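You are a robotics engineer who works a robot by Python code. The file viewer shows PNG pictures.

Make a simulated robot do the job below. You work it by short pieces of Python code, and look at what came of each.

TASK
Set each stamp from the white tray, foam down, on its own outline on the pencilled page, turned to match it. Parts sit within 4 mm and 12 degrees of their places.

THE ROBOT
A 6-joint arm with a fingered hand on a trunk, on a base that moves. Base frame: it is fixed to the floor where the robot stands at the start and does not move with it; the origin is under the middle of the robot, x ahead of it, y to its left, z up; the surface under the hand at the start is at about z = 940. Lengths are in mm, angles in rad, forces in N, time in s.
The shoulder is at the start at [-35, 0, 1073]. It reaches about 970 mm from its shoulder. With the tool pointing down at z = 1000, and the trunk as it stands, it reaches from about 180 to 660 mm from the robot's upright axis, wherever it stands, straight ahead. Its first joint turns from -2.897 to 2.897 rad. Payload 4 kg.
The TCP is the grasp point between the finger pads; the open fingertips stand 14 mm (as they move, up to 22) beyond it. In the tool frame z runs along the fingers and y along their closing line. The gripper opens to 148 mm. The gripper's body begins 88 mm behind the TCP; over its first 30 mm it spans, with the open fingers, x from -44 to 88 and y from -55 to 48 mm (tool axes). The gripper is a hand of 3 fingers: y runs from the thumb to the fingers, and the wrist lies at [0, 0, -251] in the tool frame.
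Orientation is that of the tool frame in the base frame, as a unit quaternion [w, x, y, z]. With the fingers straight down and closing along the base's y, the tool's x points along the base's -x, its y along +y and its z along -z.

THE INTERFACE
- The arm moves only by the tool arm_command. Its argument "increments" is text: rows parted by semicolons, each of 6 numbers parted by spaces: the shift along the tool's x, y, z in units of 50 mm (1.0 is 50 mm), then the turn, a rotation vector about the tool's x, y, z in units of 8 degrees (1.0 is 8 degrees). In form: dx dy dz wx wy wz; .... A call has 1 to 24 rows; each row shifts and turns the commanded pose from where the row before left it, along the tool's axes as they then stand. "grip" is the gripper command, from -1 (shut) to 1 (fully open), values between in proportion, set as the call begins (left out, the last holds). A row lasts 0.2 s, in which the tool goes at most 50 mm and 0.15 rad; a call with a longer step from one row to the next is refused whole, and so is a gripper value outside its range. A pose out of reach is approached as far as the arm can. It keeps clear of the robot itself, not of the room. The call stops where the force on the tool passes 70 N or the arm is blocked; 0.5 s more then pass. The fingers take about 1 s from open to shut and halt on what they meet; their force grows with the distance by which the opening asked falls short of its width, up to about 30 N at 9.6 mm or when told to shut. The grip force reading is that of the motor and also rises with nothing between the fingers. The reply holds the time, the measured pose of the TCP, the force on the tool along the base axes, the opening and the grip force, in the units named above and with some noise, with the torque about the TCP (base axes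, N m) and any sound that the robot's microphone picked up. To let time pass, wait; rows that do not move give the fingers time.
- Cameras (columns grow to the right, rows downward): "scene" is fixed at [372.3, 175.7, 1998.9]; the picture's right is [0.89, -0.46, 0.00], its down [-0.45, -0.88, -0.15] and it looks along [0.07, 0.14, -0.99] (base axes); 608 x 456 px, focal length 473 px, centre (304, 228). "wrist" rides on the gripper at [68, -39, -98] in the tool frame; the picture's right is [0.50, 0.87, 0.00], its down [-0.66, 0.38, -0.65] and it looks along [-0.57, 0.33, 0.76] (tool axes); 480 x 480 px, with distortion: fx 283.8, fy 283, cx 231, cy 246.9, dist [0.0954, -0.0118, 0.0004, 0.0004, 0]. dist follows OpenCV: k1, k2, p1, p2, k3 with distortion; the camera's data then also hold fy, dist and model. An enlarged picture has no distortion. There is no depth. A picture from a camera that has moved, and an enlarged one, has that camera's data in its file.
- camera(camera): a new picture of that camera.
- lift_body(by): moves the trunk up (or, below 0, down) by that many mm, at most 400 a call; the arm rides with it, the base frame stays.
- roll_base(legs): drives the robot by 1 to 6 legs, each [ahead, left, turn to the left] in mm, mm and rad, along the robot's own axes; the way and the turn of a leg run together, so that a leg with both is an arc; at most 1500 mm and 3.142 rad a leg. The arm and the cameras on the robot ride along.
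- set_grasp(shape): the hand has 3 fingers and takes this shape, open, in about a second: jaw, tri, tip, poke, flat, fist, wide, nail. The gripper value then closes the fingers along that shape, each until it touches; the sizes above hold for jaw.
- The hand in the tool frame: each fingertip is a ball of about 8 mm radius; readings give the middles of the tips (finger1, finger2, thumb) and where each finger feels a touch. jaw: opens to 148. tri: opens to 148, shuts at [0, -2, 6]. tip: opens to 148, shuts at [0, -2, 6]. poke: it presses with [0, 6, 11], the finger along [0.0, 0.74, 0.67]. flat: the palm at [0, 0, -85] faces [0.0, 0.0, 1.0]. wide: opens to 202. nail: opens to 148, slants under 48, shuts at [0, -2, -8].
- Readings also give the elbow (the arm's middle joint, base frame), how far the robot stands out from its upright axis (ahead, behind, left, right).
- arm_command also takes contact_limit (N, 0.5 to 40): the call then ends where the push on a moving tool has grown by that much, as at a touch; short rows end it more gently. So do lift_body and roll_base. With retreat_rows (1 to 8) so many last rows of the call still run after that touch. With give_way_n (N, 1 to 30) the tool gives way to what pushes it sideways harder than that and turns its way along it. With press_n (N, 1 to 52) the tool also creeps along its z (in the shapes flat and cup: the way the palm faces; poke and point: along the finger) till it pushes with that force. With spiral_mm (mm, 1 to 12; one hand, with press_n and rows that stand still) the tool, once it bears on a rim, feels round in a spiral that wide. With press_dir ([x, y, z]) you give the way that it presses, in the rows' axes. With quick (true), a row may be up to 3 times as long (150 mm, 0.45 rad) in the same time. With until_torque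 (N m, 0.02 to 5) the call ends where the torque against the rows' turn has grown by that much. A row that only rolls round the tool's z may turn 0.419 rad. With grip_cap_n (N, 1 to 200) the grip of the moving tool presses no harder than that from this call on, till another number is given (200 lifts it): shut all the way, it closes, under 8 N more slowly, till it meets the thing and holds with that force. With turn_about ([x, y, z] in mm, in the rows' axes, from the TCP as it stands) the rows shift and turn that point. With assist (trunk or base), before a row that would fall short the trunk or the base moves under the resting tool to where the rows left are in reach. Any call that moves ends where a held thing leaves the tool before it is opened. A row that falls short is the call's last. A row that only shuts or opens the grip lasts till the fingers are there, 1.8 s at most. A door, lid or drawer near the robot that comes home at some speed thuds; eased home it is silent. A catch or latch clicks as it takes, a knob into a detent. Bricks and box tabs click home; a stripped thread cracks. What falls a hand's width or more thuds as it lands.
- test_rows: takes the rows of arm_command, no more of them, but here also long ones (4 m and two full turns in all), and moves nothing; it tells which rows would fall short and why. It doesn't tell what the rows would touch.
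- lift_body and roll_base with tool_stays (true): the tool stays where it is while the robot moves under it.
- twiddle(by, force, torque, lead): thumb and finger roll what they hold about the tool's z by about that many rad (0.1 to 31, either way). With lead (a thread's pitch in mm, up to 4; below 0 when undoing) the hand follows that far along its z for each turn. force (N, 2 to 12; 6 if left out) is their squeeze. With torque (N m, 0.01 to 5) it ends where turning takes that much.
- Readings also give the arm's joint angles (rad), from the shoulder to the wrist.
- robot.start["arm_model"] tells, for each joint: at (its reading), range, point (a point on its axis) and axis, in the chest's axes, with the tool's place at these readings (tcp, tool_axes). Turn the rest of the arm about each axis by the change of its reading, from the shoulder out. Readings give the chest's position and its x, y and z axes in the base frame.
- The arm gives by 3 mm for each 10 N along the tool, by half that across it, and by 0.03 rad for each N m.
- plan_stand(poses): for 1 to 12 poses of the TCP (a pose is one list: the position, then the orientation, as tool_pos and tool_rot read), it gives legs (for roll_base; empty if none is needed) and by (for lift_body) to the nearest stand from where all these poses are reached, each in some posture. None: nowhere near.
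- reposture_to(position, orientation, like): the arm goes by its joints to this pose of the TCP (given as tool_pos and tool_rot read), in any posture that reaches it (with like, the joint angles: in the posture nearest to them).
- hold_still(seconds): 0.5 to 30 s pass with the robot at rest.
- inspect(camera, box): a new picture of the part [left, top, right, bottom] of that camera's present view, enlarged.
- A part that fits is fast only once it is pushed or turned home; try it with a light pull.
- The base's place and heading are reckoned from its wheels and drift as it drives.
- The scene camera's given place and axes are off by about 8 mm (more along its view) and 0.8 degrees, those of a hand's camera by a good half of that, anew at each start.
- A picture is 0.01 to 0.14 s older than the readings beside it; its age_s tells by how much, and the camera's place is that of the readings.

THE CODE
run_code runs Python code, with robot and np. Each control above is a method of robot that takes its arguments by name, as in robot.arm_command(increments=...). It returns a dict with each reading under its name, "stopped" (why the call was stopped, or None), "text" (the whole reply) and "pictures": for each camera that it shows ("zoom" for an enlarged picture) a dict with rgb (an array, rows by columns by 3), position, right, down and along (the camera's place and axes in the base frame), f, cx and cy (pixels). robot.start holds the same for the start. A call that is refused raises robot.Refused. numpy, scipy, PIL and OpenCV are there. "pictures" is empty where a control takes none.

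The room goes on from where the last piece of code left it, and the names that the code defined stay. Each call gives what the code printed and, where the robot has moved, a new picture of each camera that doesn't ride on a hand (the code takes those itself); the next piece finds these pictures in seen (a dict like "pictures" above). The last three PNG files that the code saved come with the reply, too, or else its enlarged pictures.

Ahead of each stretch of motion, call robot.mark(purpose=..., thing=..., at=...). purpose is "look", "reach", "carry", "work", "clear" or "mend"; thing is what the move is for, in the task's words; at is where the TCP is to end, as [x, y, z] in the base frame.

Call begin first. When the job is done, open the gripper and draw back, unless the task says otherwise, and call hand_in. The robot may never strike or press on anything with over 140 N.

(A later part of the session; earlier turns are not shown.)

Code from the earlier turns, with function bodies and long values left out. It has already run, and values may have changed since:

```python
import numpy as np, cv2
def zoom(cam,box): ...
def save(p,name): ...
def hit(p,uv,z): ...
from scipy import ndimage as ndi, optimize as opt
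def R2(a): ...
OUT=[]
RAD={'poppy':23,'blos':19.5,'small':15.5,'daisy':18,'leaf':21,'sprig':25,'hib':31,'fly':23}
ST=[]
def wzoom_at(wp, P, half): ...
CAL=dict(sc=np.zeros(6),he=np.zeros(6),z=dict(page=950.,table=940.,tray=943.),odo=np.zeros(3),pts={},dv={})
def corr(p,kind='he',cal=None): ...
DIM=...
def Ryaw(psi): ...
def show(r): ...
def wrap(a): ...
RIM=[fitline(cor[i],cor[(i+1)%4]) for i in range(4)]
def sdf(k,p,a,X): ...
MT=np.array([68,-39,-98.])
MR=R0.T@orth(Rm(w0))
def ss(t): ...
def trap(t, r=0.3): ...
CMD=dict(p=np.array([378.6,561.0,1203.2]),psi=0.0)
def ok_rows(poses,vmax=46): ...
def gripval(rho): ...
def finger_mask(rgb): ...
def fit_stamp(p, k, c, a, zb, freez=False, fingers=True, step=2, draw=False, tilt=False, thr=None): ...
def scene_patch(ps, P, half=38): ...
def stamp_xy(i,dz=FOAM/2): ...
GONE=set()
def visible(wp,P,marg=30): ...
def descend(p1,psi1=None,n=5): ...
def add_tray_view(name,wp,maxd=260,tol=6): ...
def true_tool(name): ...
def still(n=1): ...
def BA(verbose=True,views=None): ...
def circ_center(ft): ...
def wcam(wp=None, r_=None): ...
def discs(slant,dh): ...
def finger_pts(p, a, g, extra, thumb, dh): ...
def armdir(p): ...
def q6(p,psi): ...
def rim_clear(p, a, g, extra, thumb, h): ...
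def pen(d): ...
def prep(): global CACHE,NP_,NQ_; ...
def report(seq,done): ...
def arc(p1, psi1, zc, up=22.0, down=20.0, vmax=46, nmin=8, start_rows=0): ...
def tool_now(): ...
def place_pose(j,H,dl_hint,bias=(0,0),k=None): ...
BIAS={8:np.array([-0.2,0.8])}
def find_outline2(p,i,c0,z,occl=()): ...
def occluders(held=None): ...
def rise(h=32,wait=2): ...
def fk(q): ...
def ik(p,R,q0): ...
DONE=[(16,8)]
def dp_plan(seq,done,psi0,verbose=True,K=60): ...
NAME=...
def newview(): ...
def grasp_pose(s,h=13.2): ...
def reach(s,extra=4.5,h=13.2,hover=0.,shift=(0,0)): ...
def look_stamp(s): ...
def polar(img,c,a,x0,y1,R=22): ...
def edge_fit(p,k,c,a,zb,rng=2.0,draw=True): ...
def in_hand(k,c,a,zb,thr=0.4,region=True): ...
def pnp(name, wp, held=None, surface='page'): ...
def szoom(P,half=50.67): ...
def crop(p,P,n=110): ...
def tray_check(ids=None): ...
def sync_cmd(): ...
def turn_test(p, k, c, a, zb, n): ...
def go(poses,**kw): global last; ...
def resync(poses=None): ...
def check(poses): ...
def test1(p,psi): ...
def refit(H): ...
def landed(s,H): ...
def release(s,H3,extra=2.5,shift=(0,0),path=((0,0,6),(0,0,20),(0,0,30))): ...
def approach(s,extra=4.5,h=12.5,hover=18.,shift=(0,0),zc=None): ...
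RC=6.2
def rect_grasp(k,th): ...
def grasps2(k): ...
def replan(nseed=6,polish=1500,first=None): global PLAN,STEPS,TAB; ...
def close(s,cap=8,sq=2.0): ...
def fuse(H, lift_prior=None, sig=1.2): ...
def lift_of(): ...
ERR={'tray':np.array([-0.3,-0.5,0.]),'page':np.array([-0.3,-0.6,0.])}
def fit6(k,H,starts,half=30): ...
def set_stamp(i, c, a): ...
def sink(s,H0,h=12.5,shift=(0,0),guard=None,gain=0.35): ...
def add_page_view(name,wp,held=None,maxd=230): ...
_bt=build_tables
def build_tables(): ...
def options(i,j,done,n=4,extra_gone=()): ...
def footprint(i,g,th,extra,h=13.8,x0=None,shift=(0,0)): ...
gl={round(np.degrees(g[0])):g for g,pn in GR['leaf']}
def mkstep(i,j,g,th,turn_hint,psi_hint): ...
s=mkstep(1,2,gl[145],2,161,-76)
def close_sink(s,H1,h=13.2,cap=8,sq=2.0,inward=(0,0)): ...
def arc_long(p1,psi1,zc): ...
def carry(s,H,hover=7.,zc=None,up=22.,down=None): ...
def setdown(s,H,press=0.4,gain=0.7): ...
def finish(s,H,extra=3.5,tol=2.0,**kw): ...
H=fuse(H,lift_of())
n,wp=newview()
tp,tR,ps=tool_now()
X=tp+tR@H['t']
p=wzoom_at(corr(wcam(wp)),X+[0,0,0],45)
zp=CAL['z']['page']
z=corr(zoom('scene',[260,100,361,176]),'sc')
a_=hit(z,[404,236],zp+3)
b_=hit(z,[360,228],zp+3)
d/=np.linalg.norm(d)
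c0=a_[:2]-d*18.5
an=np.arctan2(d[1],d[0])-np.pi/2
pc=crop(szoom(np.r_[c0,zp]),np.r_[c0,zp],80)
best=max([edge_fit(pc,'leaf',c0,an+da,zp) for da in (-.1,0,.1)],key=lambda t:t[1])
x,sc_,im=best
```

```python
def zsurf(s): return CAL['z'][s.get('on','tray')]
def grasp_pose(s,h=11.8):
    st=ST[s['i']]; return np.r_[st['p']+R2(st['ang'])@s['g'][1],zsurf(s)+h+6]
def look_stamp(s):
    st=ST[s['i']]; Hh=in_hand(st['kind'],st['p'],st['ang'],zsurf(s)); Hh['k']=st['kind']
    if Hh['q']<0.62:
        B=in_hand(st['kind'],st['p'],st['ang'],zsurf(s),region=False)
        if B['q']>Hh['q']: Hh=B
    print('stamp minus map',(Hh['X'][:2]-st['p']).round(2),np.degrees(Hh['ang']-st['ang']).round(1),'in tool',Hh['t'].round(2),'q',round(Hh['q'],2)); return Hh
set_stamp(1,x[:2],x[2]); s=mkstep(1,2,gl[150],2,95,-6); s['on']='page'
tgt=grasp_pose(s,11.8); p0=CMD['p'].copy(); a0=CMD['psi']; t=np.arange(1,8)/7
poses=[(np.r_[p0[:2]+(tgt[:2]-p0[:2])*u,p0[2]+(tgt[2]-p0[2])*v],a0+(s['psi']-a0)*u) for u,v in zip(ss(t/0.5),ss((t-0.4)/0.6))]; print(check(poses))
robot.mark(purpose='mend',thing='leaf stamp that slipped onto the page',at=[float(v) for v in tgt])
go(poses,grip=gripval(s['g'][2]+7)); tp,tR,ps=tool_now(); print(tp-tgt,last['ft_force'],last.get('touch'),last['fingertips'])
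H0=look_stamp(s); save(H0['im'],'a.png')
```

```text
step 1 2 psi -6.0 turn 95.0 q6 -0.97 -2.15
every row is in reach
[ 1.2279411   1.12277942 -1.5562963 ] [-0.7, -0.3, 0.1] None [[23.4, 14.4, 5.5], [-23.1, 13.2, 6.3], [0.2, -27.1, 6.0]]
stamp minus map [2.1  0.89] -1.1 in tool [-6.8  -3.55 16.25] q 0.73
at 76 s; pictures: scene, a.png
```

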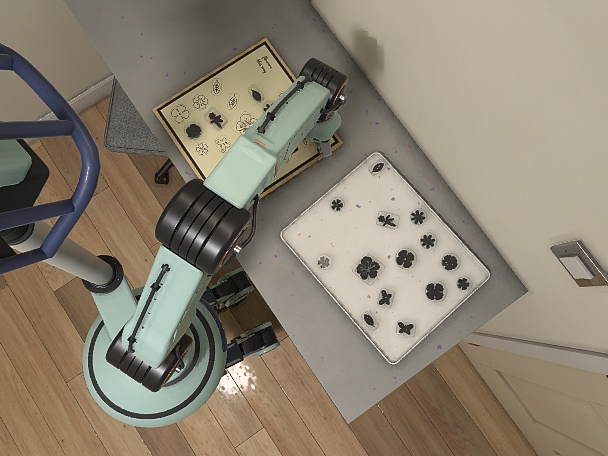

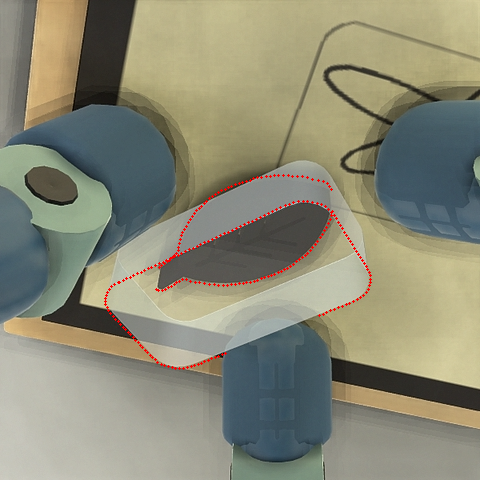

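```python
def bez(p0,p1,via):
    if via is None: return lambda u:p0+(p1-p0)*u
    t=np.linspace(0,1,200)[:,None]; P=(1-t)**2*p0+2*t*(1-t)*np.array(via,float)+t**2*p1; L=np.r_[0,np.cumsum(np.linalg.norm(np.diff(P,axis=0),axis=1))]; L/=L[-1]
    return lambda u:np.array([np.interp(u,L,P[:,0]),np.interp(u,L,P[:,1])])
def arc(p1,psi1,zc,up=22.,down=20.,vmax=46,nmin=8,via=None):
    p0,a0=CMD['p'].copy(),CMD['psi']; p1=np.array(p1,float); xy=bez(p0[:2],p1[:2],via)
    for n in range(nmin,25):
        t=np.arange(1,n+1); nu=3.0 if zc-p0[2]>25 else 2.0; nd=4.0 if zc-p1[2]>15 else 3.0
        tt=np.linspace(0,n,400); zf=lambda t:p0[2]+(zc-p0[2])*ss(t/nu)+(p1[2]-zc)*ss((t-(n-nd))/nd)
        z=zf(tt); t0=tt[np.argmax(z>=min(p0[2]+up,zc-1e-3))] if up>0 else 0.; t1=tt[len(tt)-1-np.argmax(z[::-1]>=min(p1[2]+down,zc-1e-3))]-0.5 if down>0 else n
        s=trap((t-t0)/(t1-t0),0.3 if n<22 else 0.15)
        poses=[(np.r_[xy(u),zz],a0+(psi1-a0)*u) for u,zz in zip(s,zf(t))]
        if ok_rows(poses,vmax): return poses
    raise Exception('too long')
def arc_long(p1,psi1,zc,via=None):
    p0,a0=CMD['p'].copy(),CMD['psi']; p1=np.array(p1,float); n=24; t=np.arange(1,n+1); xy=bez(p0[:2],p1[:2],via)
    z=p0[2]+(zc-p0[2])*ss(t/3)+(p1[2]-zc)*ss((t-(n-4))/4); sx=trap((t-1.7)/(n-2.5-1.7),0.3)
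    for r_ in (0.25,0.2,0.15,0.1,0.05):
        sa=trap((t-1.5)/(n-1.5),r_); poses=[(np.r_[xy(u),zz],a0+(psi1-a0)*v) for u,v,zz in zip(sx,sa,z)]
        if ok_rows(poses): return poses
    raise Exception('too long')
def carry(s,H,hover=7.,zc=None,up=22.,down=None,vmax=38):
    j=s['j']; pt,psi=place_pose(j,H,s['dl'],BIAS.get(j,(0,0))); assert abs(q6(pt,psi))<2.9
    zc=zc or CAL['z']['page']+H['t'][2]+28
    try: poses=arc(pt+[0,0,hover]-ERR['page'],psi,zc,up=up,down=max(22-hover,4) if down is None else down,via=s.get('via'),vmax=vmax)
    except Exception: poses=arc_long(pt+[0,0,21]-ERR['page'],psi,zc,via=s.get('via'))
    t=check(poses); assert t.startswith('every'),t
    robot.mark(purpose='carry',thing=NAME[H['k']],at=[float(v) for v in pt])
    GONE.add(s['i']); go(poses); assert last['stopped'] is None
    tp,tR,ps=tool_now(); H2=refit(H)
    print('carry rows',len(poses),'read-cmd',(tp-CMD['p']).round(1),'F',last['ft_force'],'width',last['width'],last['grasp_force'],'slip',(H2['t']-H['t']).round(2),np.degrees(H2['a']-H['a']).round(1),'q',round(H2['q'],2))
    print('   tips',last['fingertips'],'touch',last.get('touch'))
    return fuse(H2,0,1.0)
def fuse(H,lift_prior=None,sig=1.0):
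    T=np.array([t for t in last['touch'] if t is not None])[:,:2]; tp,tR,ps=tool_now(); cam=MT+MR@CAL['he'][:3]; mid=H['t']-[0,0,8]; v=(mid-cam)/(mid-cam)[2]
    def f(x):
        t=H['t']+v*x[0]+[x[1],x[2],0]; W=(tR@np.c_[T,np.zeros(len(T))].T).T[:,:2]; c=(tR@np.r_[t[:2],0])[:2]
        return np.r_[(sdf(H['k'],c,ps+H['a'],W)+0.1)/0.6,(x[0]+(lift_prior or 0))/sig,x[1:]/0.35]
    x=opt.least_squares(f,np.zeros(3)).x; G=dict(H); G['t']=H['t']+v*x[0]+[x[1],x[2],0]
    print('   fused',G['t'].round(2),'dz',x[0].round(2),'contact heights',[round(G['t'][2]-t[2],1) for t in last['touch'] if t is not None]); return G
H=close(s); H=fuse(H,lift_of()); save(H['im'],'b.png'); assert all(t is not None for t in last['touch'])
s['via']=(590,730); finish(s,H,extra=4.5)
```

```text
closed: asked w 19.7 width 22.2 force 6.3 F [-0.5, 0.0, 0.7] tips [[12.2, 7.0, 3.5], [-12.9, 8.3, 3.5], [-0.5, -16.6, 4.2]] touch [[6.2, 3.1, 3.9], [-11.6, 5.7, 3.8], [-1.9, -13.8, 3.5]]
stamp minus map [ 6.2  -3.43] -43.1 in tool [-10.99  -7.39  16.26] q 0.5
   fused [-8.45 -8.38 13.17] dz -3.09 contact heights [np.float64(9.3), np.float64(9.4), np.float64(9.7)]
Traceback (most recent call last):
  File "code90", line 43, in <module>
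    s['via']=(590,730); finish(s,H,extra=4.5)
                        ~~~~~~^^^^^^^^^^^^^^^
  File "code86", line 28, in finish
    H2=carry(s,H); ims=[H2['im']]; save(H2['im'],'a.png'); assert np.linalg.norm(H2['t']-H['t'])<3.5 and abs(H2['a']-H['a'])<0.1 and H2['q']>0.5
  File "code90", line 24, in carry
    j=s['j']; pt,psi=place_pose(j,H,s['dl'],BIAS.get(j,(0,0))); assert abs(q6(pt,psi))<2.9
                                                                       ^^^^^^^^^^^^^^^^^^^
AssertionError
at 77 s; pictures: scene, b.png
```

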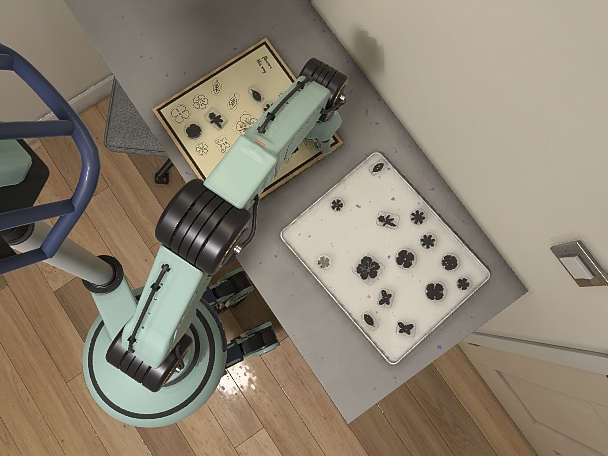

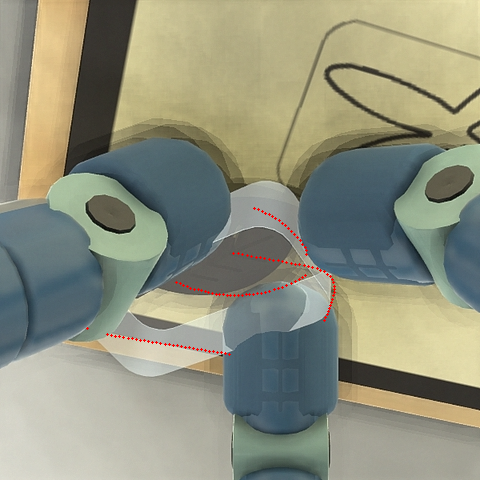

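```python
GONE.discard(1)
go(still(1),grip=float(24.6/74-1),grip_cap_n=5); print(last['text'])
tp,tR,ps=tool_now()
def search_hand(k,a0,t0,zb,span=5):
    tp,tR,ps=tool_now(); wp=robot.camera(camera='wrist')['pictures']['wrist']; X=tp+tR@t0
    p=corr(wcam(wzoom_at(corr(wcam(wp)),np.r_[X[:2],zb+6],RAD[k]+12))); res=[]
    for dx in (-span,0,span):
        for dy in (-span,0,span): res.append(edge_fit(p,k,X[:2]+[dx*.8,dy*.8],ps+a0,zb))
    x,sc_,im=max(res,key=lambda t:t[1]); X=np.r_[x[:2],zb]; return dict(t=tR.T@(X-tp),a=x[2]-ps,X=X,ang=x[2],q=sc_,im=im,k=k)
H=search_hand('leaf',H0['a'],np.array([-10,-6,16.]),zsurf(s)); print(H['t'],np.degrees(H['a']-H0['a']),H['q']); save(H['im'],'a.png')
```

```text
time_s: 77.4
tool_pos: [577.4, 493.6, 967.7]
tool_rot: [0.0, 0.048, 0.999, -0.001]
ft_force: [0.0, 0.1, -0.5]
mean force: [-0.07, -0.02, -0.38]
ft_torque: [0.02, -0.04, -0.03]
width: 24.5
grasp_force: 0.1
shape: jaw
fingertips: [[12.2, 7.0, 3.5], [-14.3, 9.2, 3.7], [0.0, -18.1, 3.9]]
joint angles: [-0.515, 0.452, 0.0, 1.496, -0.098, 1.049, -0.92]
elbow: [301.6, 328.2, 1359.0]
joints allow a turn about the tool's z of: [3.84, -2.094]
trunk travel left (down, up): [-225.0, 92.0]
robot x, y, heading: [114.0, 232.1, 0.003]
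stands out: [520.0, 302.0, 353.0, 260.0]
chest position: [50.3, 231.8, 1077.6]
chest axes: [[0.9857, -0.002, -0.1686], [0.002, 1.0, 0.0], [0.1686, -0.0003, 0.9857]]
[-11.42298194  -6.72498896  16.35826509] -2.2664112020424394 0.7440858450648652
at 77 s; pictures: scene, a.png
```

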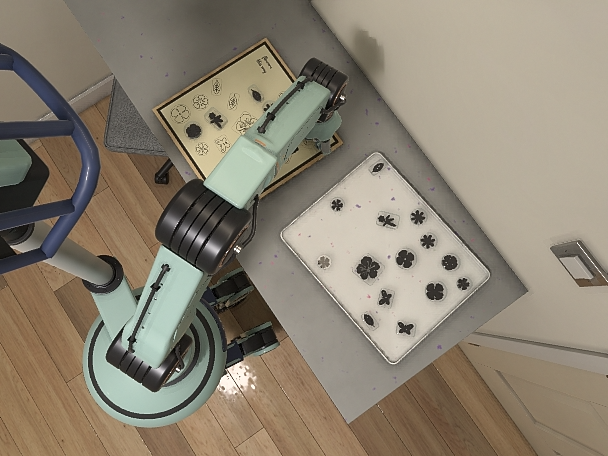

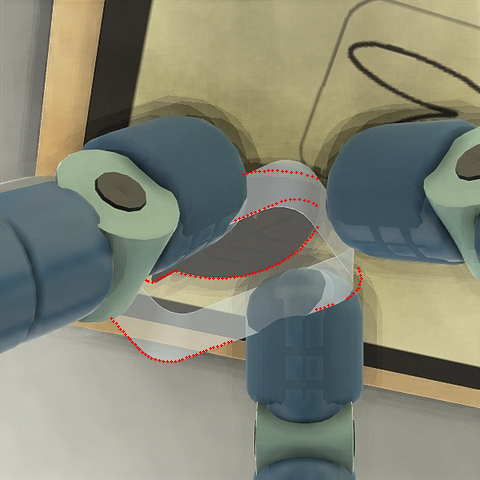

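```python
last=robot.hold_still(seconds=0.5); print(last['text'])
H=search_hand('leaf',H0['a'],np.array([-11,-6.5,16.]),zsurf(s),2); print(H['t'],np.degrees(H['a']-H0['a']),H['q']); save(H['im'],'a.png')
```

```text
time_s: 77.9
tool_pos: [577.4, 493.6, 967.7]
tool_rot: [0.0, 0.048, 0.999, -0.001]
ft_force: [-0.3, 0.0, 0.1]
mean force: [0.06, -0.1, -0.24]
ft_torque: [-0.02, 0.02, -0.02]
width: 24.8
grasp_force: 0.1
shape: jaw
fingertips: [[13.3, 6.7, 4.5], [-14.3, 9.2, 3.7], [0.0, -18.1, 3.9]]
joint angles: [-0.515, 0.452, 0.0, 1.496, -0.098, 1.049, -0.92]
elbow: [301.6, 328.2, 1359.0]
trunk travel left (down, up): [-225.0, 92.0]
robot x, y, heading: [114.0, 232.1, 0.003]
stands out: [520.0, 302.0, 353.0, 260.0]
chest position: [50.3, 231.8, 1077.6]
chest axes: [[0.9857, -0.002, -0.1686], [0.002, 1.0, 0.0], [0.1686, -0.0003, 0.9857]]
[-11.46671855  -6.59739774  16.35801444] -2.7141390206369036 0.7526569085984678
at 78 s; pictures: scene, a.png
```

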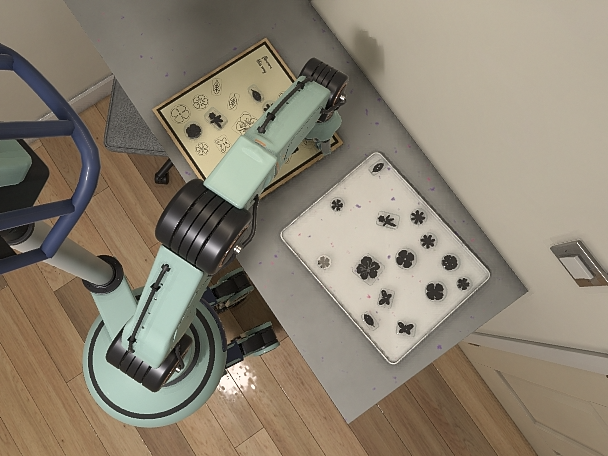

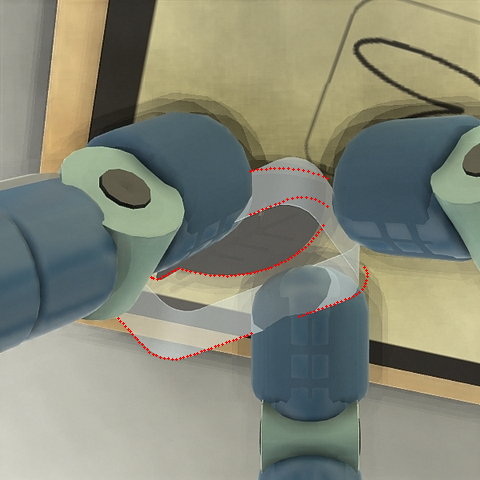

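```python
set_stamp(1,H['X'][:2],H['ang']); tp,tR,ps=tool_now()
want=grasp_pose(s,11.6); d=want-tp; print(d); tgt=CMD['p']+d; s['psi']=CMD['psi']+(H['a']-H0['a'])-np.radians(1.1); s['dl']=wrap(OUT[2]['ang']-H['ang'])
p0=CMD['p'].copy(); a0=CMD['psi']
robot.mark(purpose='mend',thing='leaf stamp that slipped onto the page',at=[float(v) for v in want])
go([(p0,a0),(p0+d*.5,(a0+s['psi'])/2),(tgt,s['psi'])],grip=gripval(26.5)); print(last['fingertips'],last['width'],last.get('touch'))
H0=look_stamp(s)
H=close(s,cap=3,sq=1.0); print(last['time_s']); save(np.hstack([H0['im'],H['im']]),'a.png')
```

```text
[ 5.4976089  -3.35479548  1.2562963 ]
[[23.3, 13.1, 6.3], [-23.2, 12.7, 5.5], [-0.2, -26.3, 5.5]] 37.0 None
stamp minus map [-0.18 -2.33] 4.7 in tool [-8.23 -3.51 20.87] q 0.81
closed: asked w 21.7 width 25.6 force 2.7 F [0.4, 0.9, -0.1] tips [[17.3, 10.0, 5.3], [-17.5, 10.1, 5.9], [-0.3, -20.1, 5.8]] touch [[11.2, 6.8, 5.6], [-13.8, 3.8, 6.8], [-3.0, -15.1, 6.5]]
stamp minus map [-1.38 -2.16] 4.7 in tool [-7.39 -3.67 20.65] q 0.82
80.2
at 80 s; pictures: scene, a.png
```

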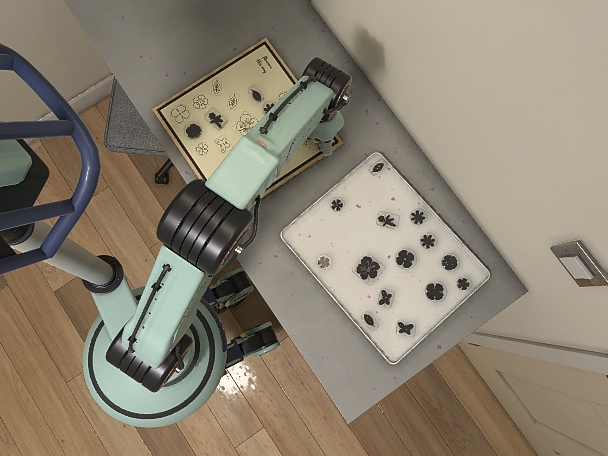

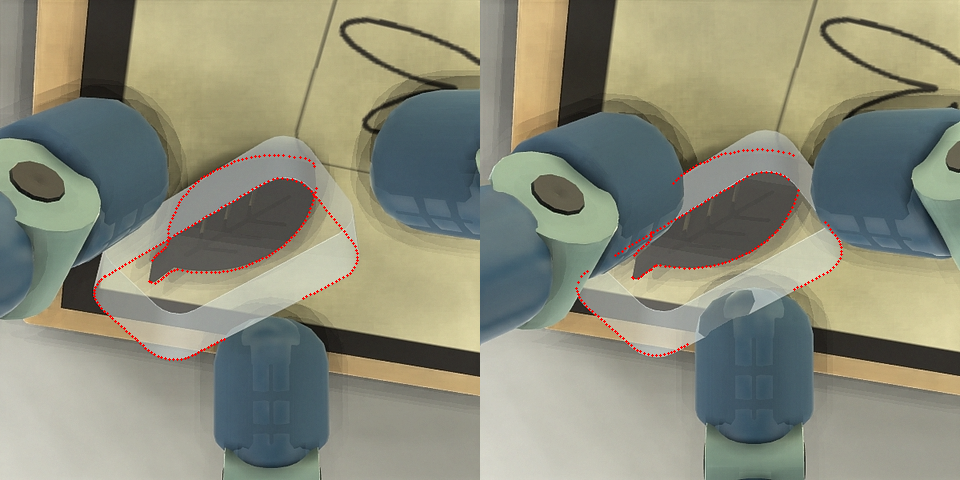

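```python
print(np.array(last['tool_pos'])-CMD['p']); set_stamp(1,H['X'][:2],H['ang'])
tgt=CMD['p']+[0,0,-3.0]
go([(tgt,CMD['psi'])]*2,grip=gripval(23.5)); print(last['fingertips'],'h',last['tool_pos'][2]-6-zsurf(s))
H=close(s,cap=3,sq=1.0); H=fuse(H,lift_of()); save(H['im'],'a.png')
```

```text
[-1.2696678  -0.6224251   1.58740739]
[[18.9, 10.4, 5.3], [-19.3, 12.3, 6.0], [-0.5, -23.5, 4.7]] h 10.043703695289764
closed: asked w 21.7 width 29.7 force 2.7 F [-0.5, -0.4, -0.3] tips [[16.5, 9.8, 5.1], [-16.3, 11.0, 3.9], [0.0, -21.1, 5.1]] touch [[9.6, 7.0, 5.5], [-14.2, 3.0, 4.7], [-3.0, -15.3, 4.3]]
stamp minus map [0.99 0.13] -0.1 in tool [-7.03 -4.63 16.15] q 0.87
   fused [-6.63 -5.05 15.42] dz -0.73 contact heights [np.float64(9.9), np.float64(10.7), np.float64(11.1)]
at 82 s; pictures: scene, a.png
```

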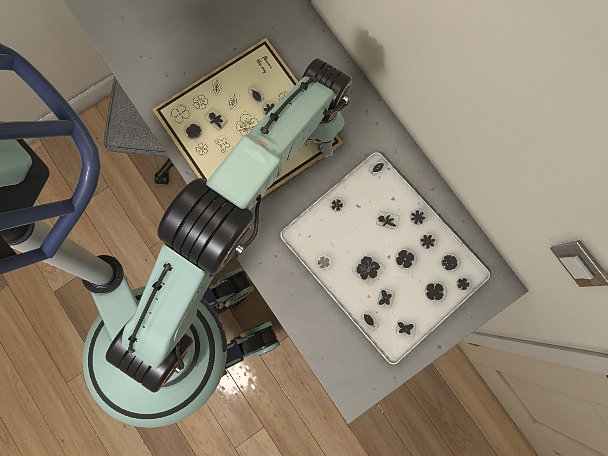

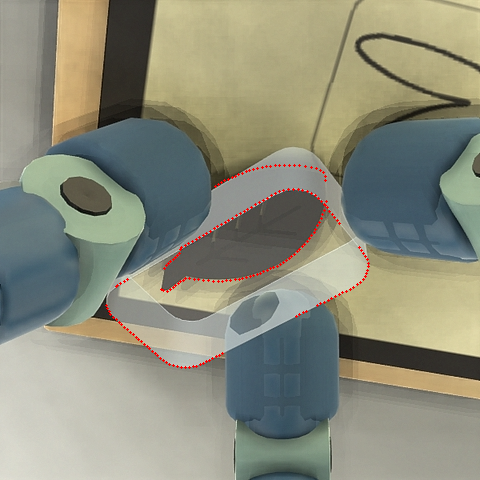

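```python
s['via']=(590,730); finish(s,H,extra=4.5)
```

```text
carry rows 20 read-cmd [ 0.5  0.5 -1.6] F [0.0, -0.6, -0.5] width 28.1 2.8 slip [ 0.2  -0.18 -0.  ] -3.1 q 0.73
   tips [[16.3, 9.5, 5.4], [-17.0, 8.6, 4.9], [0.0, -21.1, 5.1]] touch [[9.6, 7.1, 5.1], [-13.7, 3.2, 5.6], [-3.9, -16.5, 4.5]]
   fused [-6.53 -5.31 15.48] dz 0.06 contact heights [np.float64(10.4), np.float64(9.9), np.float64(11.0)]
   outlines seen 1 [0.5 1.3]
hover err [-0.  -0.7 -1.7] final move [-0.1 -0.1 -6.1] 3.3
   outlines seen 1 [-0.5  0.8]
landed F [0.3, 0.1, 1.0] foam height 0.2 offset [0.65 0.44] by hand [ 0.6  -0.13] angle 1.1 q 0.83
   outlines seen 1 [-1.   0.4]
released: offset [0.15 0.71] angle 2.2 q 0.81 tips [24.2 25.2 24.9]
at 89 s; pictures: scene, a.png
```

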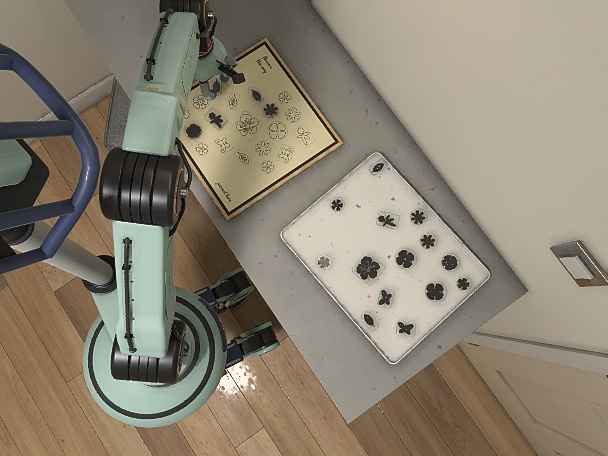

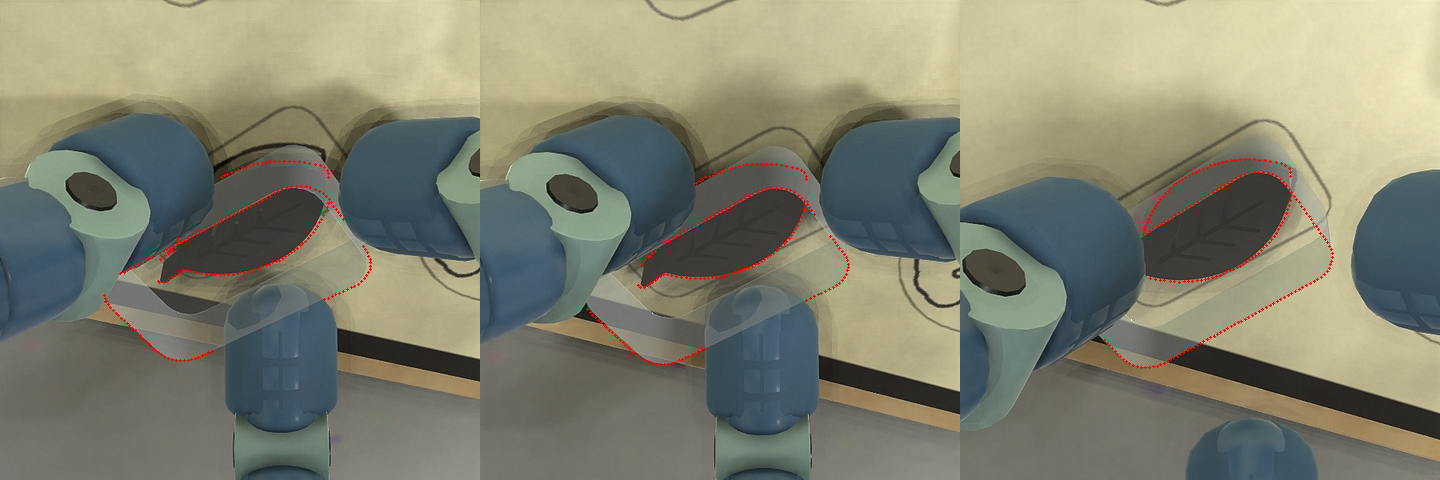

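```python
def close_sink(s,H1,h=11.8,cap=3,sq=1.0,inward=(0,0)):
    tp,tR,ps=tool_now(); want=np.r_[H1['X'][:2]+R2(H1['ang'])@s['g'][1]+inward,zsurf(s)+h+6]; d=want-tp; d[:2]=np.clip(d[:2],-3.5,3.5); print('close move',d.round(1))
    p0=CMD['p'].copy(); tgt=p0+d; go([(p0+d*[.8,.8,.45],CMD['psi'])]+[(tgt,CMD['psi'])]*6,grip=gripval(s['g'][2]-sq),grip_cap_n=cap)
    print('closed: t',last['time_s'],'h',round(last['tool_pos'][2]-6-zsurf(s),1),'width',last['width'],'force',last['grasp_force'],'F',last['ft_force'],'tips',last['fingertips'],'touch',last.get('touch'))
    return look_stamp(s)
def close(s,cap=3,sq=1.0):
    go(still(1),grip=gripval(s['g'][2]-sq),grip_cap_n=cap)
    print('closed: width',last['width'],'force',last['grasp_force'],'F',last['ft_force'],'tips',last['fingertips'],'touch',last.get('touch'))
    return look_stamp(s)
ERR={'tray':np.array([0.,0.,-0.6]),'page':np.array([0.,-0.3,-0.8])}
tray_check([0])
s=mkstep(0,14,gl[90],1,-84,38); inw=RIM[0][1]
H0=approach(s,extra=4.6,h=16.5,hover=14)
e=sink(s,H0,h=16.5,guard=4,gain=0.5,shift=inw*0.6); H1=look_stamp(s); print('planned in tool',(Ryaw(s['psi']).T@np.r_[-R2(ST[0]['ang'])@s['g'][1],0]).round(1))
assert last['stopped'] is None and H1['q']>0.6 and np.linalg.norm(e[:2])<3.5
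H=close_sink(s,H1,inward=inw*2.0); H=fuse(H,lift_of()); save(np.hstack([H1['im'],H['im']]),'a.png')
```

```text
[(0, [0.1, 0.1], 0.4, 0.09)]
step 0 14 psi 38.0 turn -84.0 q6 -1.99 0.02
reach rows 14 read-cmd [2.5 2.8 1.8] yaw 0.2 tips [24.2 25.2 24.9]
stamp minus map [1.18 2.13] -0.1 in tool [-4.43 -3.15 38.95] q 0.73
hover err [1.5 1.1 1.8] at grasp: err [ 0.1 -0.3 -1.5] read-cmd [ 0.9  0.2 -0.8] h 15.0 F [0.2, 0.6, -0.2] None
stamp minus map [ 0.99 -0.93] -0.6 in tool [-6.47 -3.91 21.04] q 0.74
planned in tool [-5.9 -3.4  0. ]
close move [ 1.2 -1.9 -3.2]
closed: t 95.1 h 12.8 width 22.6 force 3.0 F [0.0, -0.1, -0.7] tips [[16.8, 9.0, 6.0], [-17.8, 10.9, 5.7], [0.2, -18.8, 6.2]] touch [[9.6, 5.2, 5.9], [-15.2, 4.3, 5.9], [-3.0, -14.0, 5.9]]
stamp minus map [ 1.7  -2.35] 4.1 in tool [-8.16 -2.86 18.86] q 0.57
   fused [-7.78 -3.57 18.17] dz -0.69 contact heights [np.float64(12.3), np.float64(12.3), np.float64(12.3)]
at 95 s; pictures: scene, a.png
```

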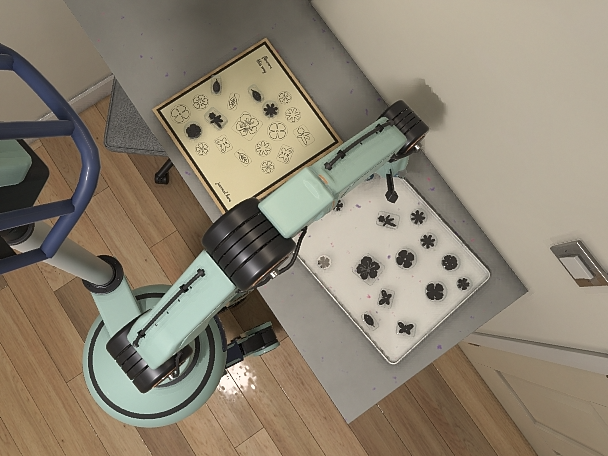

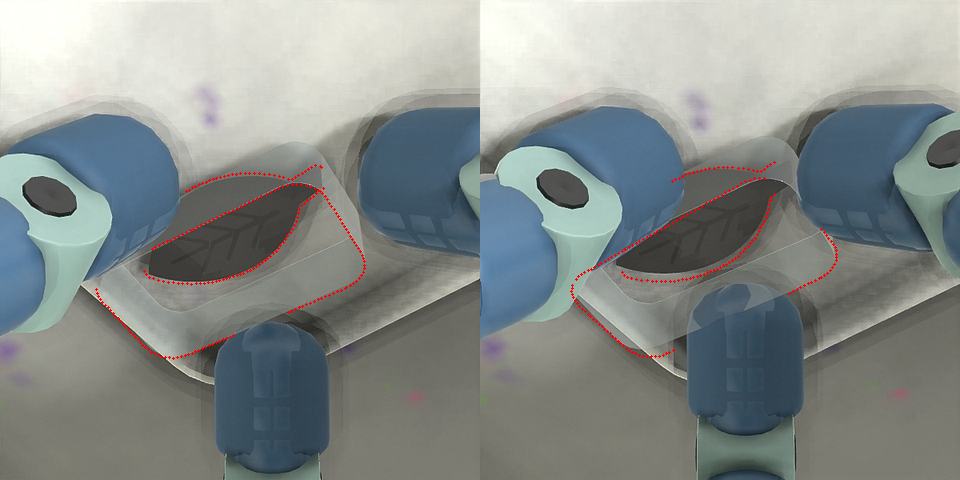

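```python
out,im=fit6('leaf',H,[np.array([-7.5+dx,-3.8,z,0,0,H['a']+da]) for da in (0,-0.07) for dx in (-1,1) for z in (6,8,10)])
for q_,x in out[:5]: print(round(q_,3),x[:3].round(1),np.degrees(x[3:]).round(1))
print(np.degrees(H['a']),np.degrees(H1['a'])); save(cv2.resize(im,None,fx=2,fy=2),'a.png')
```

```text
0.519 [-8.2 -3.3  8.2] [ 0.2  1.1 59.6]
0.518 [-8.3 -3.3  8.3] [-0.1  1.  59.4]
0.507 [-9.  -2.9  9.1] [ 0.4  0.1 61.3]
0.507 [-8.4 -3.   8.2] [ 0.6  0.6 61.3]
0.499 [-7.6 -4.1  7. ] [ 1.   0.4 59.9]
63.90821202703507 59.208933873221504
at 95 s; pictures: a.png
```

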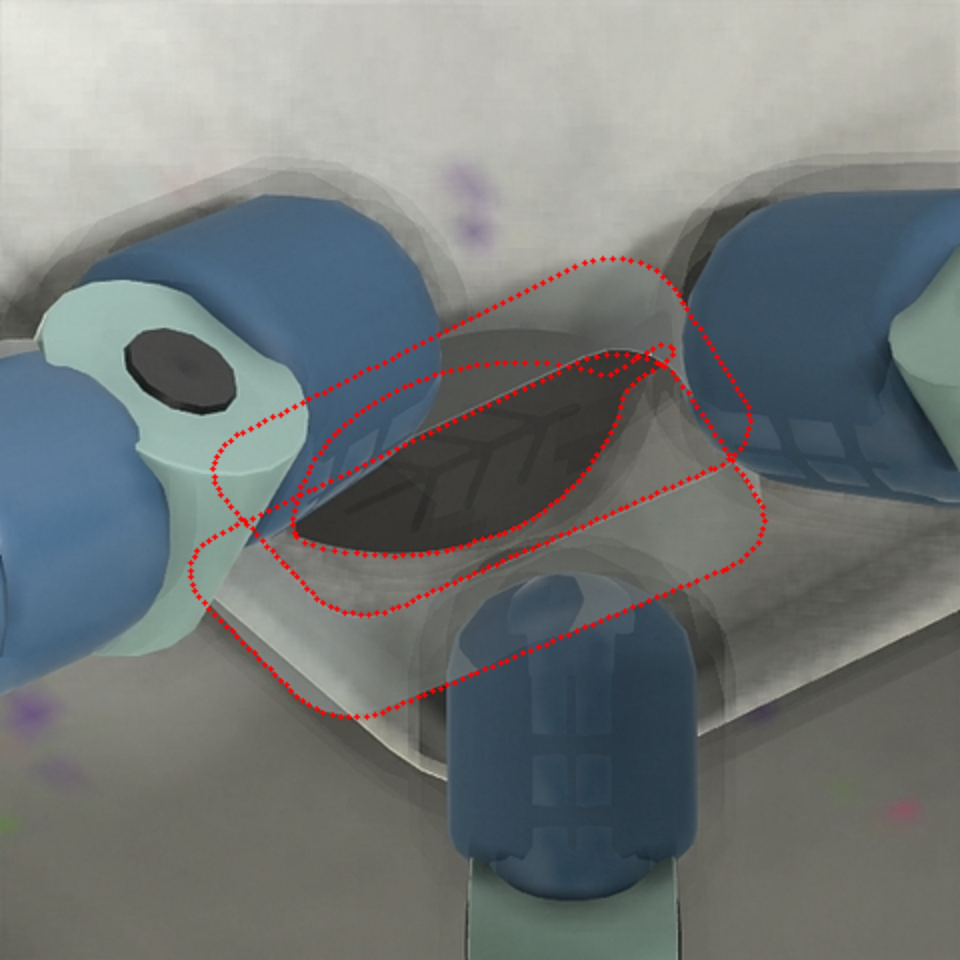

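```python
H['t']=np.array([-7.5,-4.0,18.5]); H['a']=np.radians(60.0)
finish(s,H,extra=4.5)
```

```text
carry rows 18 read-cmd [ 0.4 -1.6 -0.3] F [0.1, -0.5, 0.3] width 22.6 3.3 slip [ 2.03 -2.53  0.01] -2.9 q 0.54
   tips [[12.8, 6.9, 4.6], [-16.7, 10.1, 6.4], [0.2, -18.8, 6.2]] touch [None, [-13.4, 5.1, 6.1], [-3.4, -13.6, 5.7]]
   fused [-8.   -5.06 21.67] dz 3.16 contact heights [np.float64(15.6), np.float64(16.0)]
   outlines seen 4 [ 1.8 -0. ]
hover err [-1.  -1.6 -0.5] final move [ 0.7  1.9 -4.4] 2.7
   outlines seen 4 [ 1.6 -0.4]
landed F [0.1, -0.1, 0.0] foam height 0.6 offset [1.2  1.68] by hand [0.21 0.1 ] angle 3.4 q 0.49
NOT RELEASED
at 100 s; pictures: scene, a.png
```

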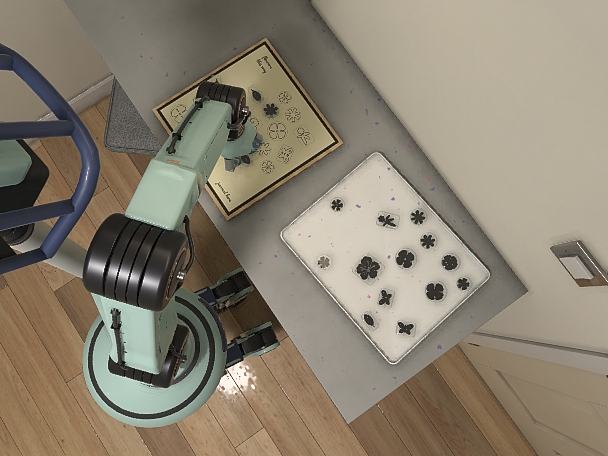

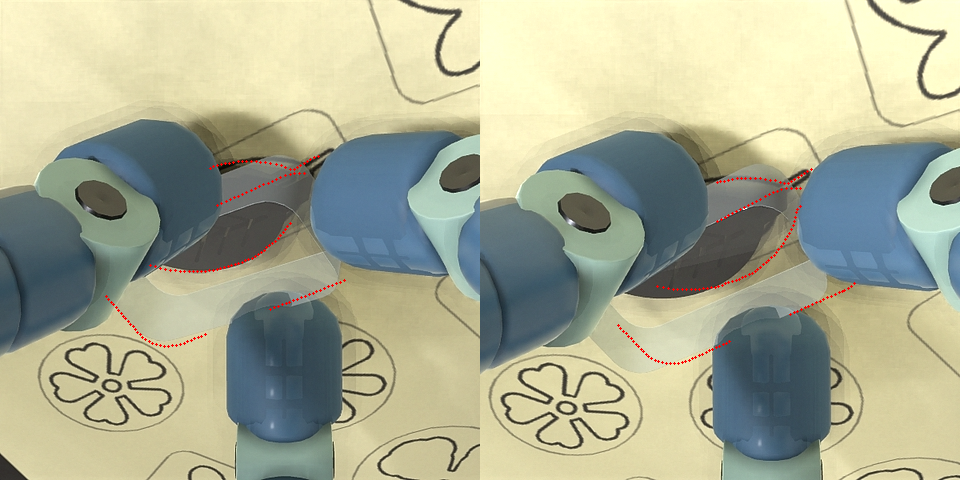

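```python
print(last['text'])
out,im=fit6('leaf',H,[np.array([-7.5+dx,-4+dx*.58,z,np.radians(pp),0,H['a']]) for pp in (0,8,16) for dx in (0,-2,-4) for z in (6,8.5)])
for q_,x in out[:5]: print(round(q_,3),x[:3].round(1),np.degrees(x[3:]).round(1))
save(cv2.resize(im,None,fx=2,fy=2),'a.png')
```

```text
time_s: 100.1
tool_pos: [405.3, 538.1, 974.1]
tool_rot: [-0.001, 0.368, 0.93, 0.001]
ft_force: [0.1, -0.1, 0.0]
ft_torque: [-0.06, -0.02, 0.0]
width: 22.6
grasp_force: 2.9
shape: jaw
fingertips: [[12.8, 6.9, 4.6], [-16.7, 10.1, 6.4], [0.2, -18.8, 6.2]]
touch: [-, [-13.8, 5.2, 6.1], [-2.0, -13.7, 6.1]]
joint angles: [-0.806, 0.208, 0.0, 1.934, -0.155, 0.887, 0.08]
elbow: [213.4, 315.3, 1412.2]
joints allow a turn about the tool's z of: [2.793, -2.967]
trunk travel left (down, up): [-225.0, 92.0]
robot x, y, heading: [114.0, 232.1, 0.003]
stands out: [352.0, 302.0, 367.0, 260.0]
chest position: [50.2, 231.6, 1077.6]
chest axes: [[0.9857, -0.0019, -0.1685], [0.002, 1.0, 0.0002], [0.1685, -0.0005, 0.9857]]
0.401 [-11.8  -6.4   9.7] [-0.   1.8 60.3]
0.371 [-10.1  -6.2   8.5] [-1.9  2.7 60.3]
0.34 [-10.3  -5.8  10. ] [ 5.8  1.3 63.7]
0.339 [-16.8  -3.1   5.8] [ 7.4  6.9 64.6]
0.316 [-10.7  -5.2   5.7] [11.8  5.3 67.8]
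at 100 s; pictures: a.png
```

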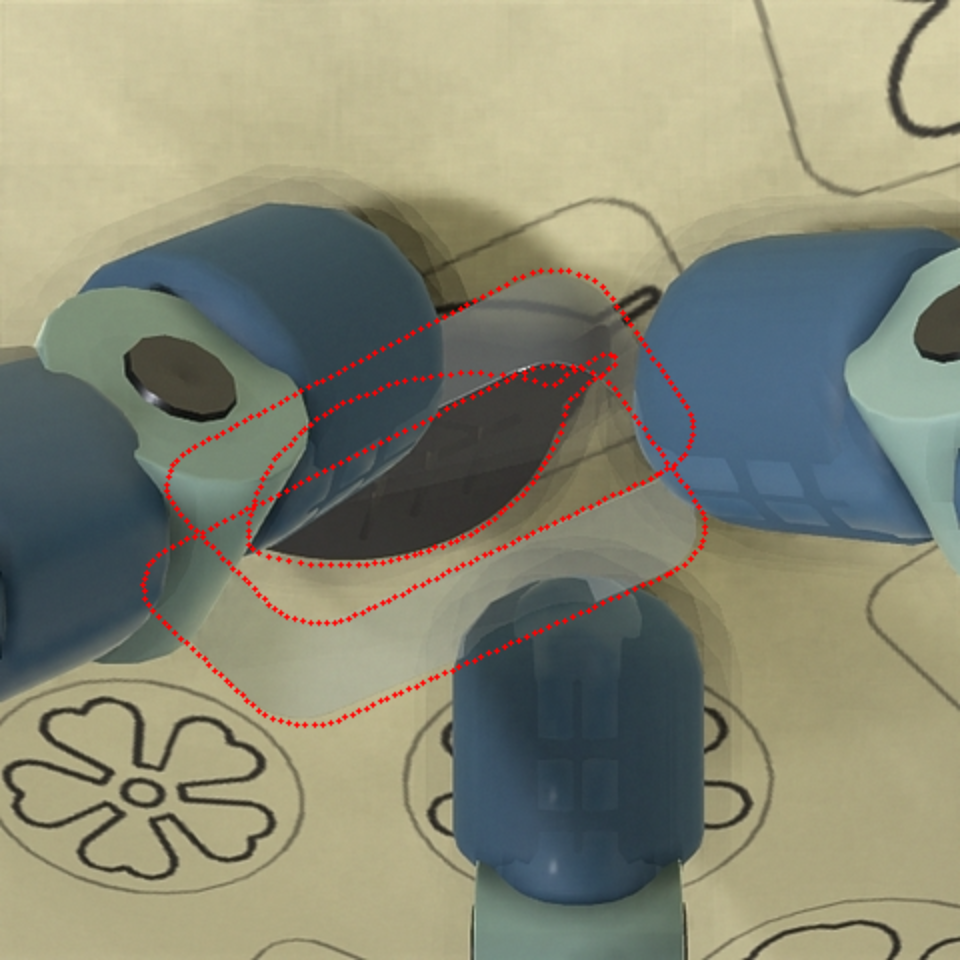

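```python
n,wp=newview(); Hc=dict(H); Hc['t']=np.array([-11.6,-6.5,21.0]); Hc['a']=np.radians(60.3); tt,ps=pnp(n,wp,Hc)
pt,psi=place_pose(14,Hc,0); d=pt-tt; print(d,np.degrees(psi-ps))
p0=CMD['p'].copy(); a0=CMD['psi']; tgt=p0+d-[0,0,0.3]
robot.mark(purpose='carry',thing='leaf stamp',at=[float(v) for v in pt])
go([(p0+(tgt-p0)*[.5,.5,.1],a0+(psi-ps)*.5),(p0+(tgt-p0)*[1,1,.5],a0+psi-ps),(tgt,a0+psi-ps)],contact_limit=9); show(last); print(last.get('touch'))
H3=landed(s,Hc); save(H3['im'],'a.png')
```

```text
outlines seen 4 [ 1.6 -0.4]
[-1.19583273  3.67004944 -1.2624241 ] -3.0241428938520962
{'stopped': None, 'time_s': 100.9, 'tool_pos': [403.1, 543.1, 972.8], 'tool_rot': [0.0, 0.392, 0.92, -0.001], 'ft_force': [0.6, -0.5, 3.4], 'width': 22.6, 'grasp_force': 2.7, 'fingertips': [[12.8, 6.9, 4.6], [-16.7, 10.1, 6.4], [0.2, -18.8, 6.2]]}
[None, [-14.0, 4.1, 5.7], [-3.1, -14.2, 5.9]]
   outlines seen 4 [-0.2  1. ]
landed F [0.6, -0.5, 3.4] foam height 0.7 offset [ 0.76 -0.47] by hand [0.04 0.28] angle -1.0 q 0.72
at 101 s; pictures: scene, a.png
```

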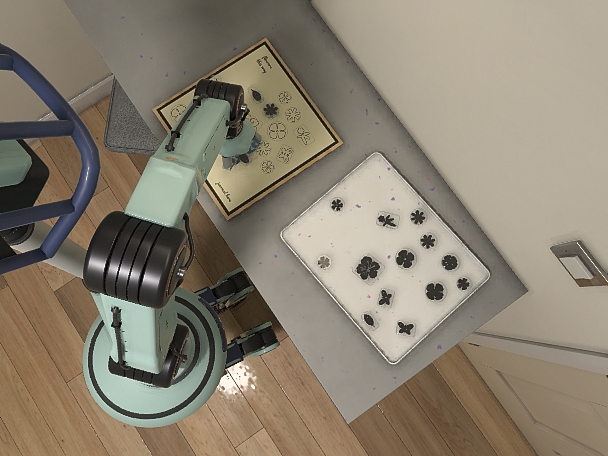

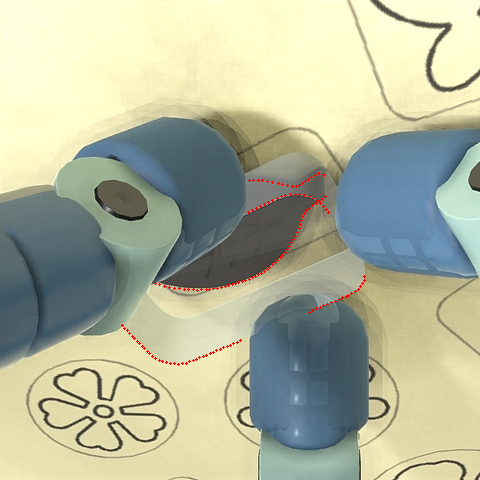

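```python
H4=release(s,H3,extra=4.5); save(H4['im'],'a.png')
replan()
save(H4['im'],'a.png')
```

```text
outlines seen 4 [-0.   1.7]
released: offset [ 0.73 -0.92] angle -0.7 q 0.7 tips [24.  24.9 24.6]
18 15 daisy th 18 thumb 1 reachturn 10 psi -37 turn 31 tray 5.0 rim 19.6 page 5.7 cost 0.8
12 1 blos th 87 thumb 1 reachturn -26 psi -32 turn -31 tray 7.4 rim 13.3 page 5.5 cost 1.6
3 3 leaf th 200 thumb 1 reachturn -60 psi -123 turn 133 tray 3.7 rim -2.3 page 6.0 cost 97.1
15 10 small th 39 thumb 1 reachturn -56 psi -45 turn 47 tray 21.7 rim 6.4 page 9.1 cost 0.8
9 0 poppy th 84 thumb 1 reachturn -38 psi -37 turn -29 tray 31.4 rim 80.1 page 5.8 cost 1.4
13 18 small th 105 thumb 1 reachturn -54 psi -120 turn 0 tray 99.0 rim 7.1 page 2.8 cost 3.2
10 13 poppy th 75 thumb 2 reachturn -54 psi -174 turn 184 tray 34.0 rim 27.1 page 5.6 cost 34.6
8 9 hib th 30 thumb 2 reachturn 14 psi 24 turn 4 tray 6.0 rim 47.0 page 4.2 cost 2.4
14 7 small th 3 thumb 1 reachturn -66 psi -38 turn 35 tray 99.0 rim 4.7 page 6.2 cost 0.8
17 12 daisy th 30 thumb 2 reachturn -75 psi -78 turn -26 tray 11.9 rim 11.4 page -0.3 cost 42.1
5 16 sprig th 150 thumb 0 reachturn 32 psi -72 turn -41 tray 99.0 rim 64.5 page 3.5 cost 3.4
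6 11 fly th 10 thumb 1 reachturn 20 psi -93 turn 48 tray 19.3 rim 47.2 page 5.3 cost 12.6
7 17 fly th 5 thumb 2 reachturn -17 psi -62 turn -101 tray 99.0 rim 11.1 page 2.0 cost 15.8
221.99832119564462
at 103 s; pictures: scene, a.png
```

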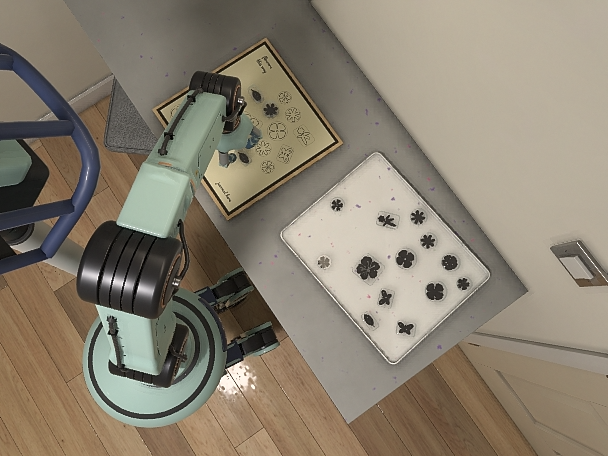

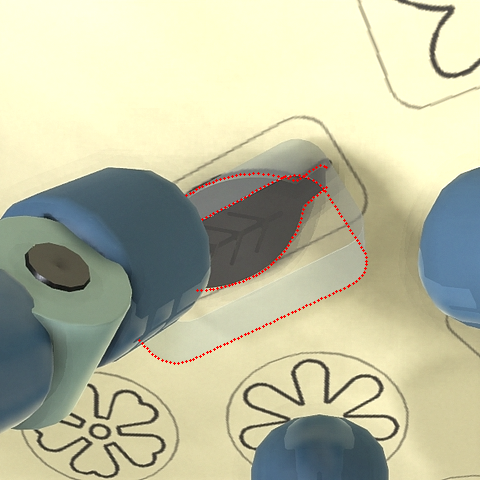

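```python
def grasps2(k):
    d=DIM[k]
    if len(d)==1: return [((np.radians(t),np.zeros(2),d[0]+RC),0.) for t in range(0,120,3)]
    out=[]
    for t in np.arange(0,120,5):
        base=t+(90 if k in('leaf','sprig') else 0)
        if k=='hib': pn={0:0,5:1.5,10:3,15:3}[int(abs((t+15)%30-15))]
        else:
            dl=int(abs((t+30)%60-30)); pn={0:25,5:30,25:6,30:0}.get(dl)
            if pn is None: continue
        out.append((rect_grasp(k,np.radians(base))[0],pn))
    return out
GR={k:grasps2(k) for k in DIM}
def build_tables():
    T=_bt()
    for (i,j),t in T.items():
        k=ST[i]['kind']
        if k in('leaf','sprig','fly'):
            for b,(g,dl,th,psi) in enumerate(t['opts']):
                d=g[0]+th*2*np.pi/3; ax=np.pi/2 if k!='fly' else 0.; isA=abs(np.cos(3*(g[0]-ax)))>0.8
                if isA and abs(np.cos(d-ax))>0.9: t['base'][b]+=500
                if not isA and abs(np.sin(d-ax))<0.95: t['base'][b]+=8
                if k=='leaf': t['base'][b]-=0.7*pen(t['RP'][b])*0.8
    return T
replan(8)
for i,j in [(3,3),(5,16),(6,11),(7,11),(6,17),(7,17)]: options(i,j,DONE,3)
```

```text
13 7 small th 99 thumb 1 reachturn -79 psi -126 turn 3 tray 99.0 rim 5.1 page 6.2 cost 0.8
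10 13 poppy th 63 thumb 2 reachturn -63 psi -186 turn 184 tray 6.7 rim 21.6 page 13.0 cost 34.6
7 17 fly th 30 thumb 2 reachturn -35 psi -37 turn -101 tray 5.5 rim 17.8 page 12.5 cost 7.5
14 18 small th 42 thumb 0 reachturn 20 psi -119 turn 32 tray 37.4 rim 5.9 page 11.4 cost 0.2
17 12 daisy th 30 thumb 2 reachturn 9 psi -78 turn -26 tray 11.9 rim 11.4 page -0.3 cost 42.1
18 15 daisy th 42 thumb 1 reachturn 91 psi -13 turn 82 tray 12.1 rim 17.7 page 0.3 cost 31.1
3 3 leaf th 185 thumb 2 reachturn -87 psi -18 turn 133 tray 6.3 rim -1.5 page 2.5 cost 36.8
8 9 hib th 30 thumb 2 reachturn -92 psi 24 turn 4 tray 6.0 rim 47.0 page 4.2 cost 2.4
6 11 fly th 30 thumb 2 reachturn 19 psi 47 turn 48 tray 45.2 rim 40.4 page 5.6 cost 3.6
12 1 blos th 90 thumb 1 reachturn -124 psi -29 turn -31 tray 5.8 rim 12.9 page 7.2 cost 1.5
15 10 small th 45 thumb 1 reachturn 21 psi -39 turn 47 tray 99.0 rim 4.0 page 5.6 cost 1.6
9 0 poppy th 84 thumb 1 reachturn -44 psi -37 turn -29 tray 31.6 rim 80.1 page 5.8 cost 1.4
5 16 sprig th 175 thumb 0 reachturn 19 psi -47 turn -41 tray 99.0 rim 49.2 page 3.5 cost 9.3
187.1494923007215
3 3 b 32 th 185 thumb 2 psi -18 turn 133 tray 6.3 rim -1.5 page 2.5 cost 36.8
3 3 b 30 th 185 thumb 0 psi -258 turn 133 tray 8.9 rim -2.3 page 1.5 cost 38.9
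3 3 b 31 th 185 thumb 1 psi -138 turn 133 tray 6.3 rim -2.3 page 1.5 cost 44.9
5 16 b 27 th 180 thumb 0 psi -42 turn -41 tray 2.5 rim 48.4 page 53.8 cost 4.8
5 16 b 30 th 185 thumb 0 psi -37 turn -41 tray 7.3 rim 49.3 page 48.8 cost 7.8
5 16 b 9 th 120 thumb 0 psi -102 turn -41 tray 20.3 rim 61.7 page 36.1 cost 10.1
6 11 b 4 th 5 thumb 1 psi -98 turn 48 tray 10.6 rim 49.0 page 1.5 cost 39.9
6 11 b 5 th 5 thumb 2 psi 22 turn 48 tray 8.9 rim 48.0 page 1.5 cost 42.0
6 11 b 7 th 25 thumb 1 psi -78 turn 48 tray -0.6 rim 42.5 page 6.2 cost 65.2
7 11 b 11 th 30 thumb 2 psi -37 turn 132 tray 5.5 rim 17.8 page 6.4 cost 7.9
7 11 b 8 th 25 thumb 2 psi -42 turn 132 tray 5.1 rim 19.2 page 6.2 cost 13.9
7 11 b 14 th 35 thumb 2 psi -32 turn 132 tray 7.4 rim 16.3 page 7.7 cost 14.0
6 17 b 27 th 90 thumb 0 psi -133 turn 174 tray 5.8 rim 61.5 page 33.7 cost 30.9
6 17 b 24 th 85 thumb 0 psi -138 turn 174 tray 7.8 rim 60.6 page 32.2 cost 36.8
6 17 b 30 th 95 thumb 0 psi -128 turn 174 tray 5.1 rim 60.0 page 36.1 cost 37.1
7 17 b 11 th 30 thumb 2 psi -37 turn -101 tray 5.5 rim 17.8 page 46.4 cost 7.5
7 17 b 14 th 35 thumb 2 psi -32 turn -101 tray 7.4 rim 16.3 page 45.1 cost 13.4
7 17 b 8 th 25 thumb 2 psi -42 turn -101 tray 5.1 rim 19.2 page 47.8 cost 13.6
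at 103 s; pictures: none, as the robot has not moved
```

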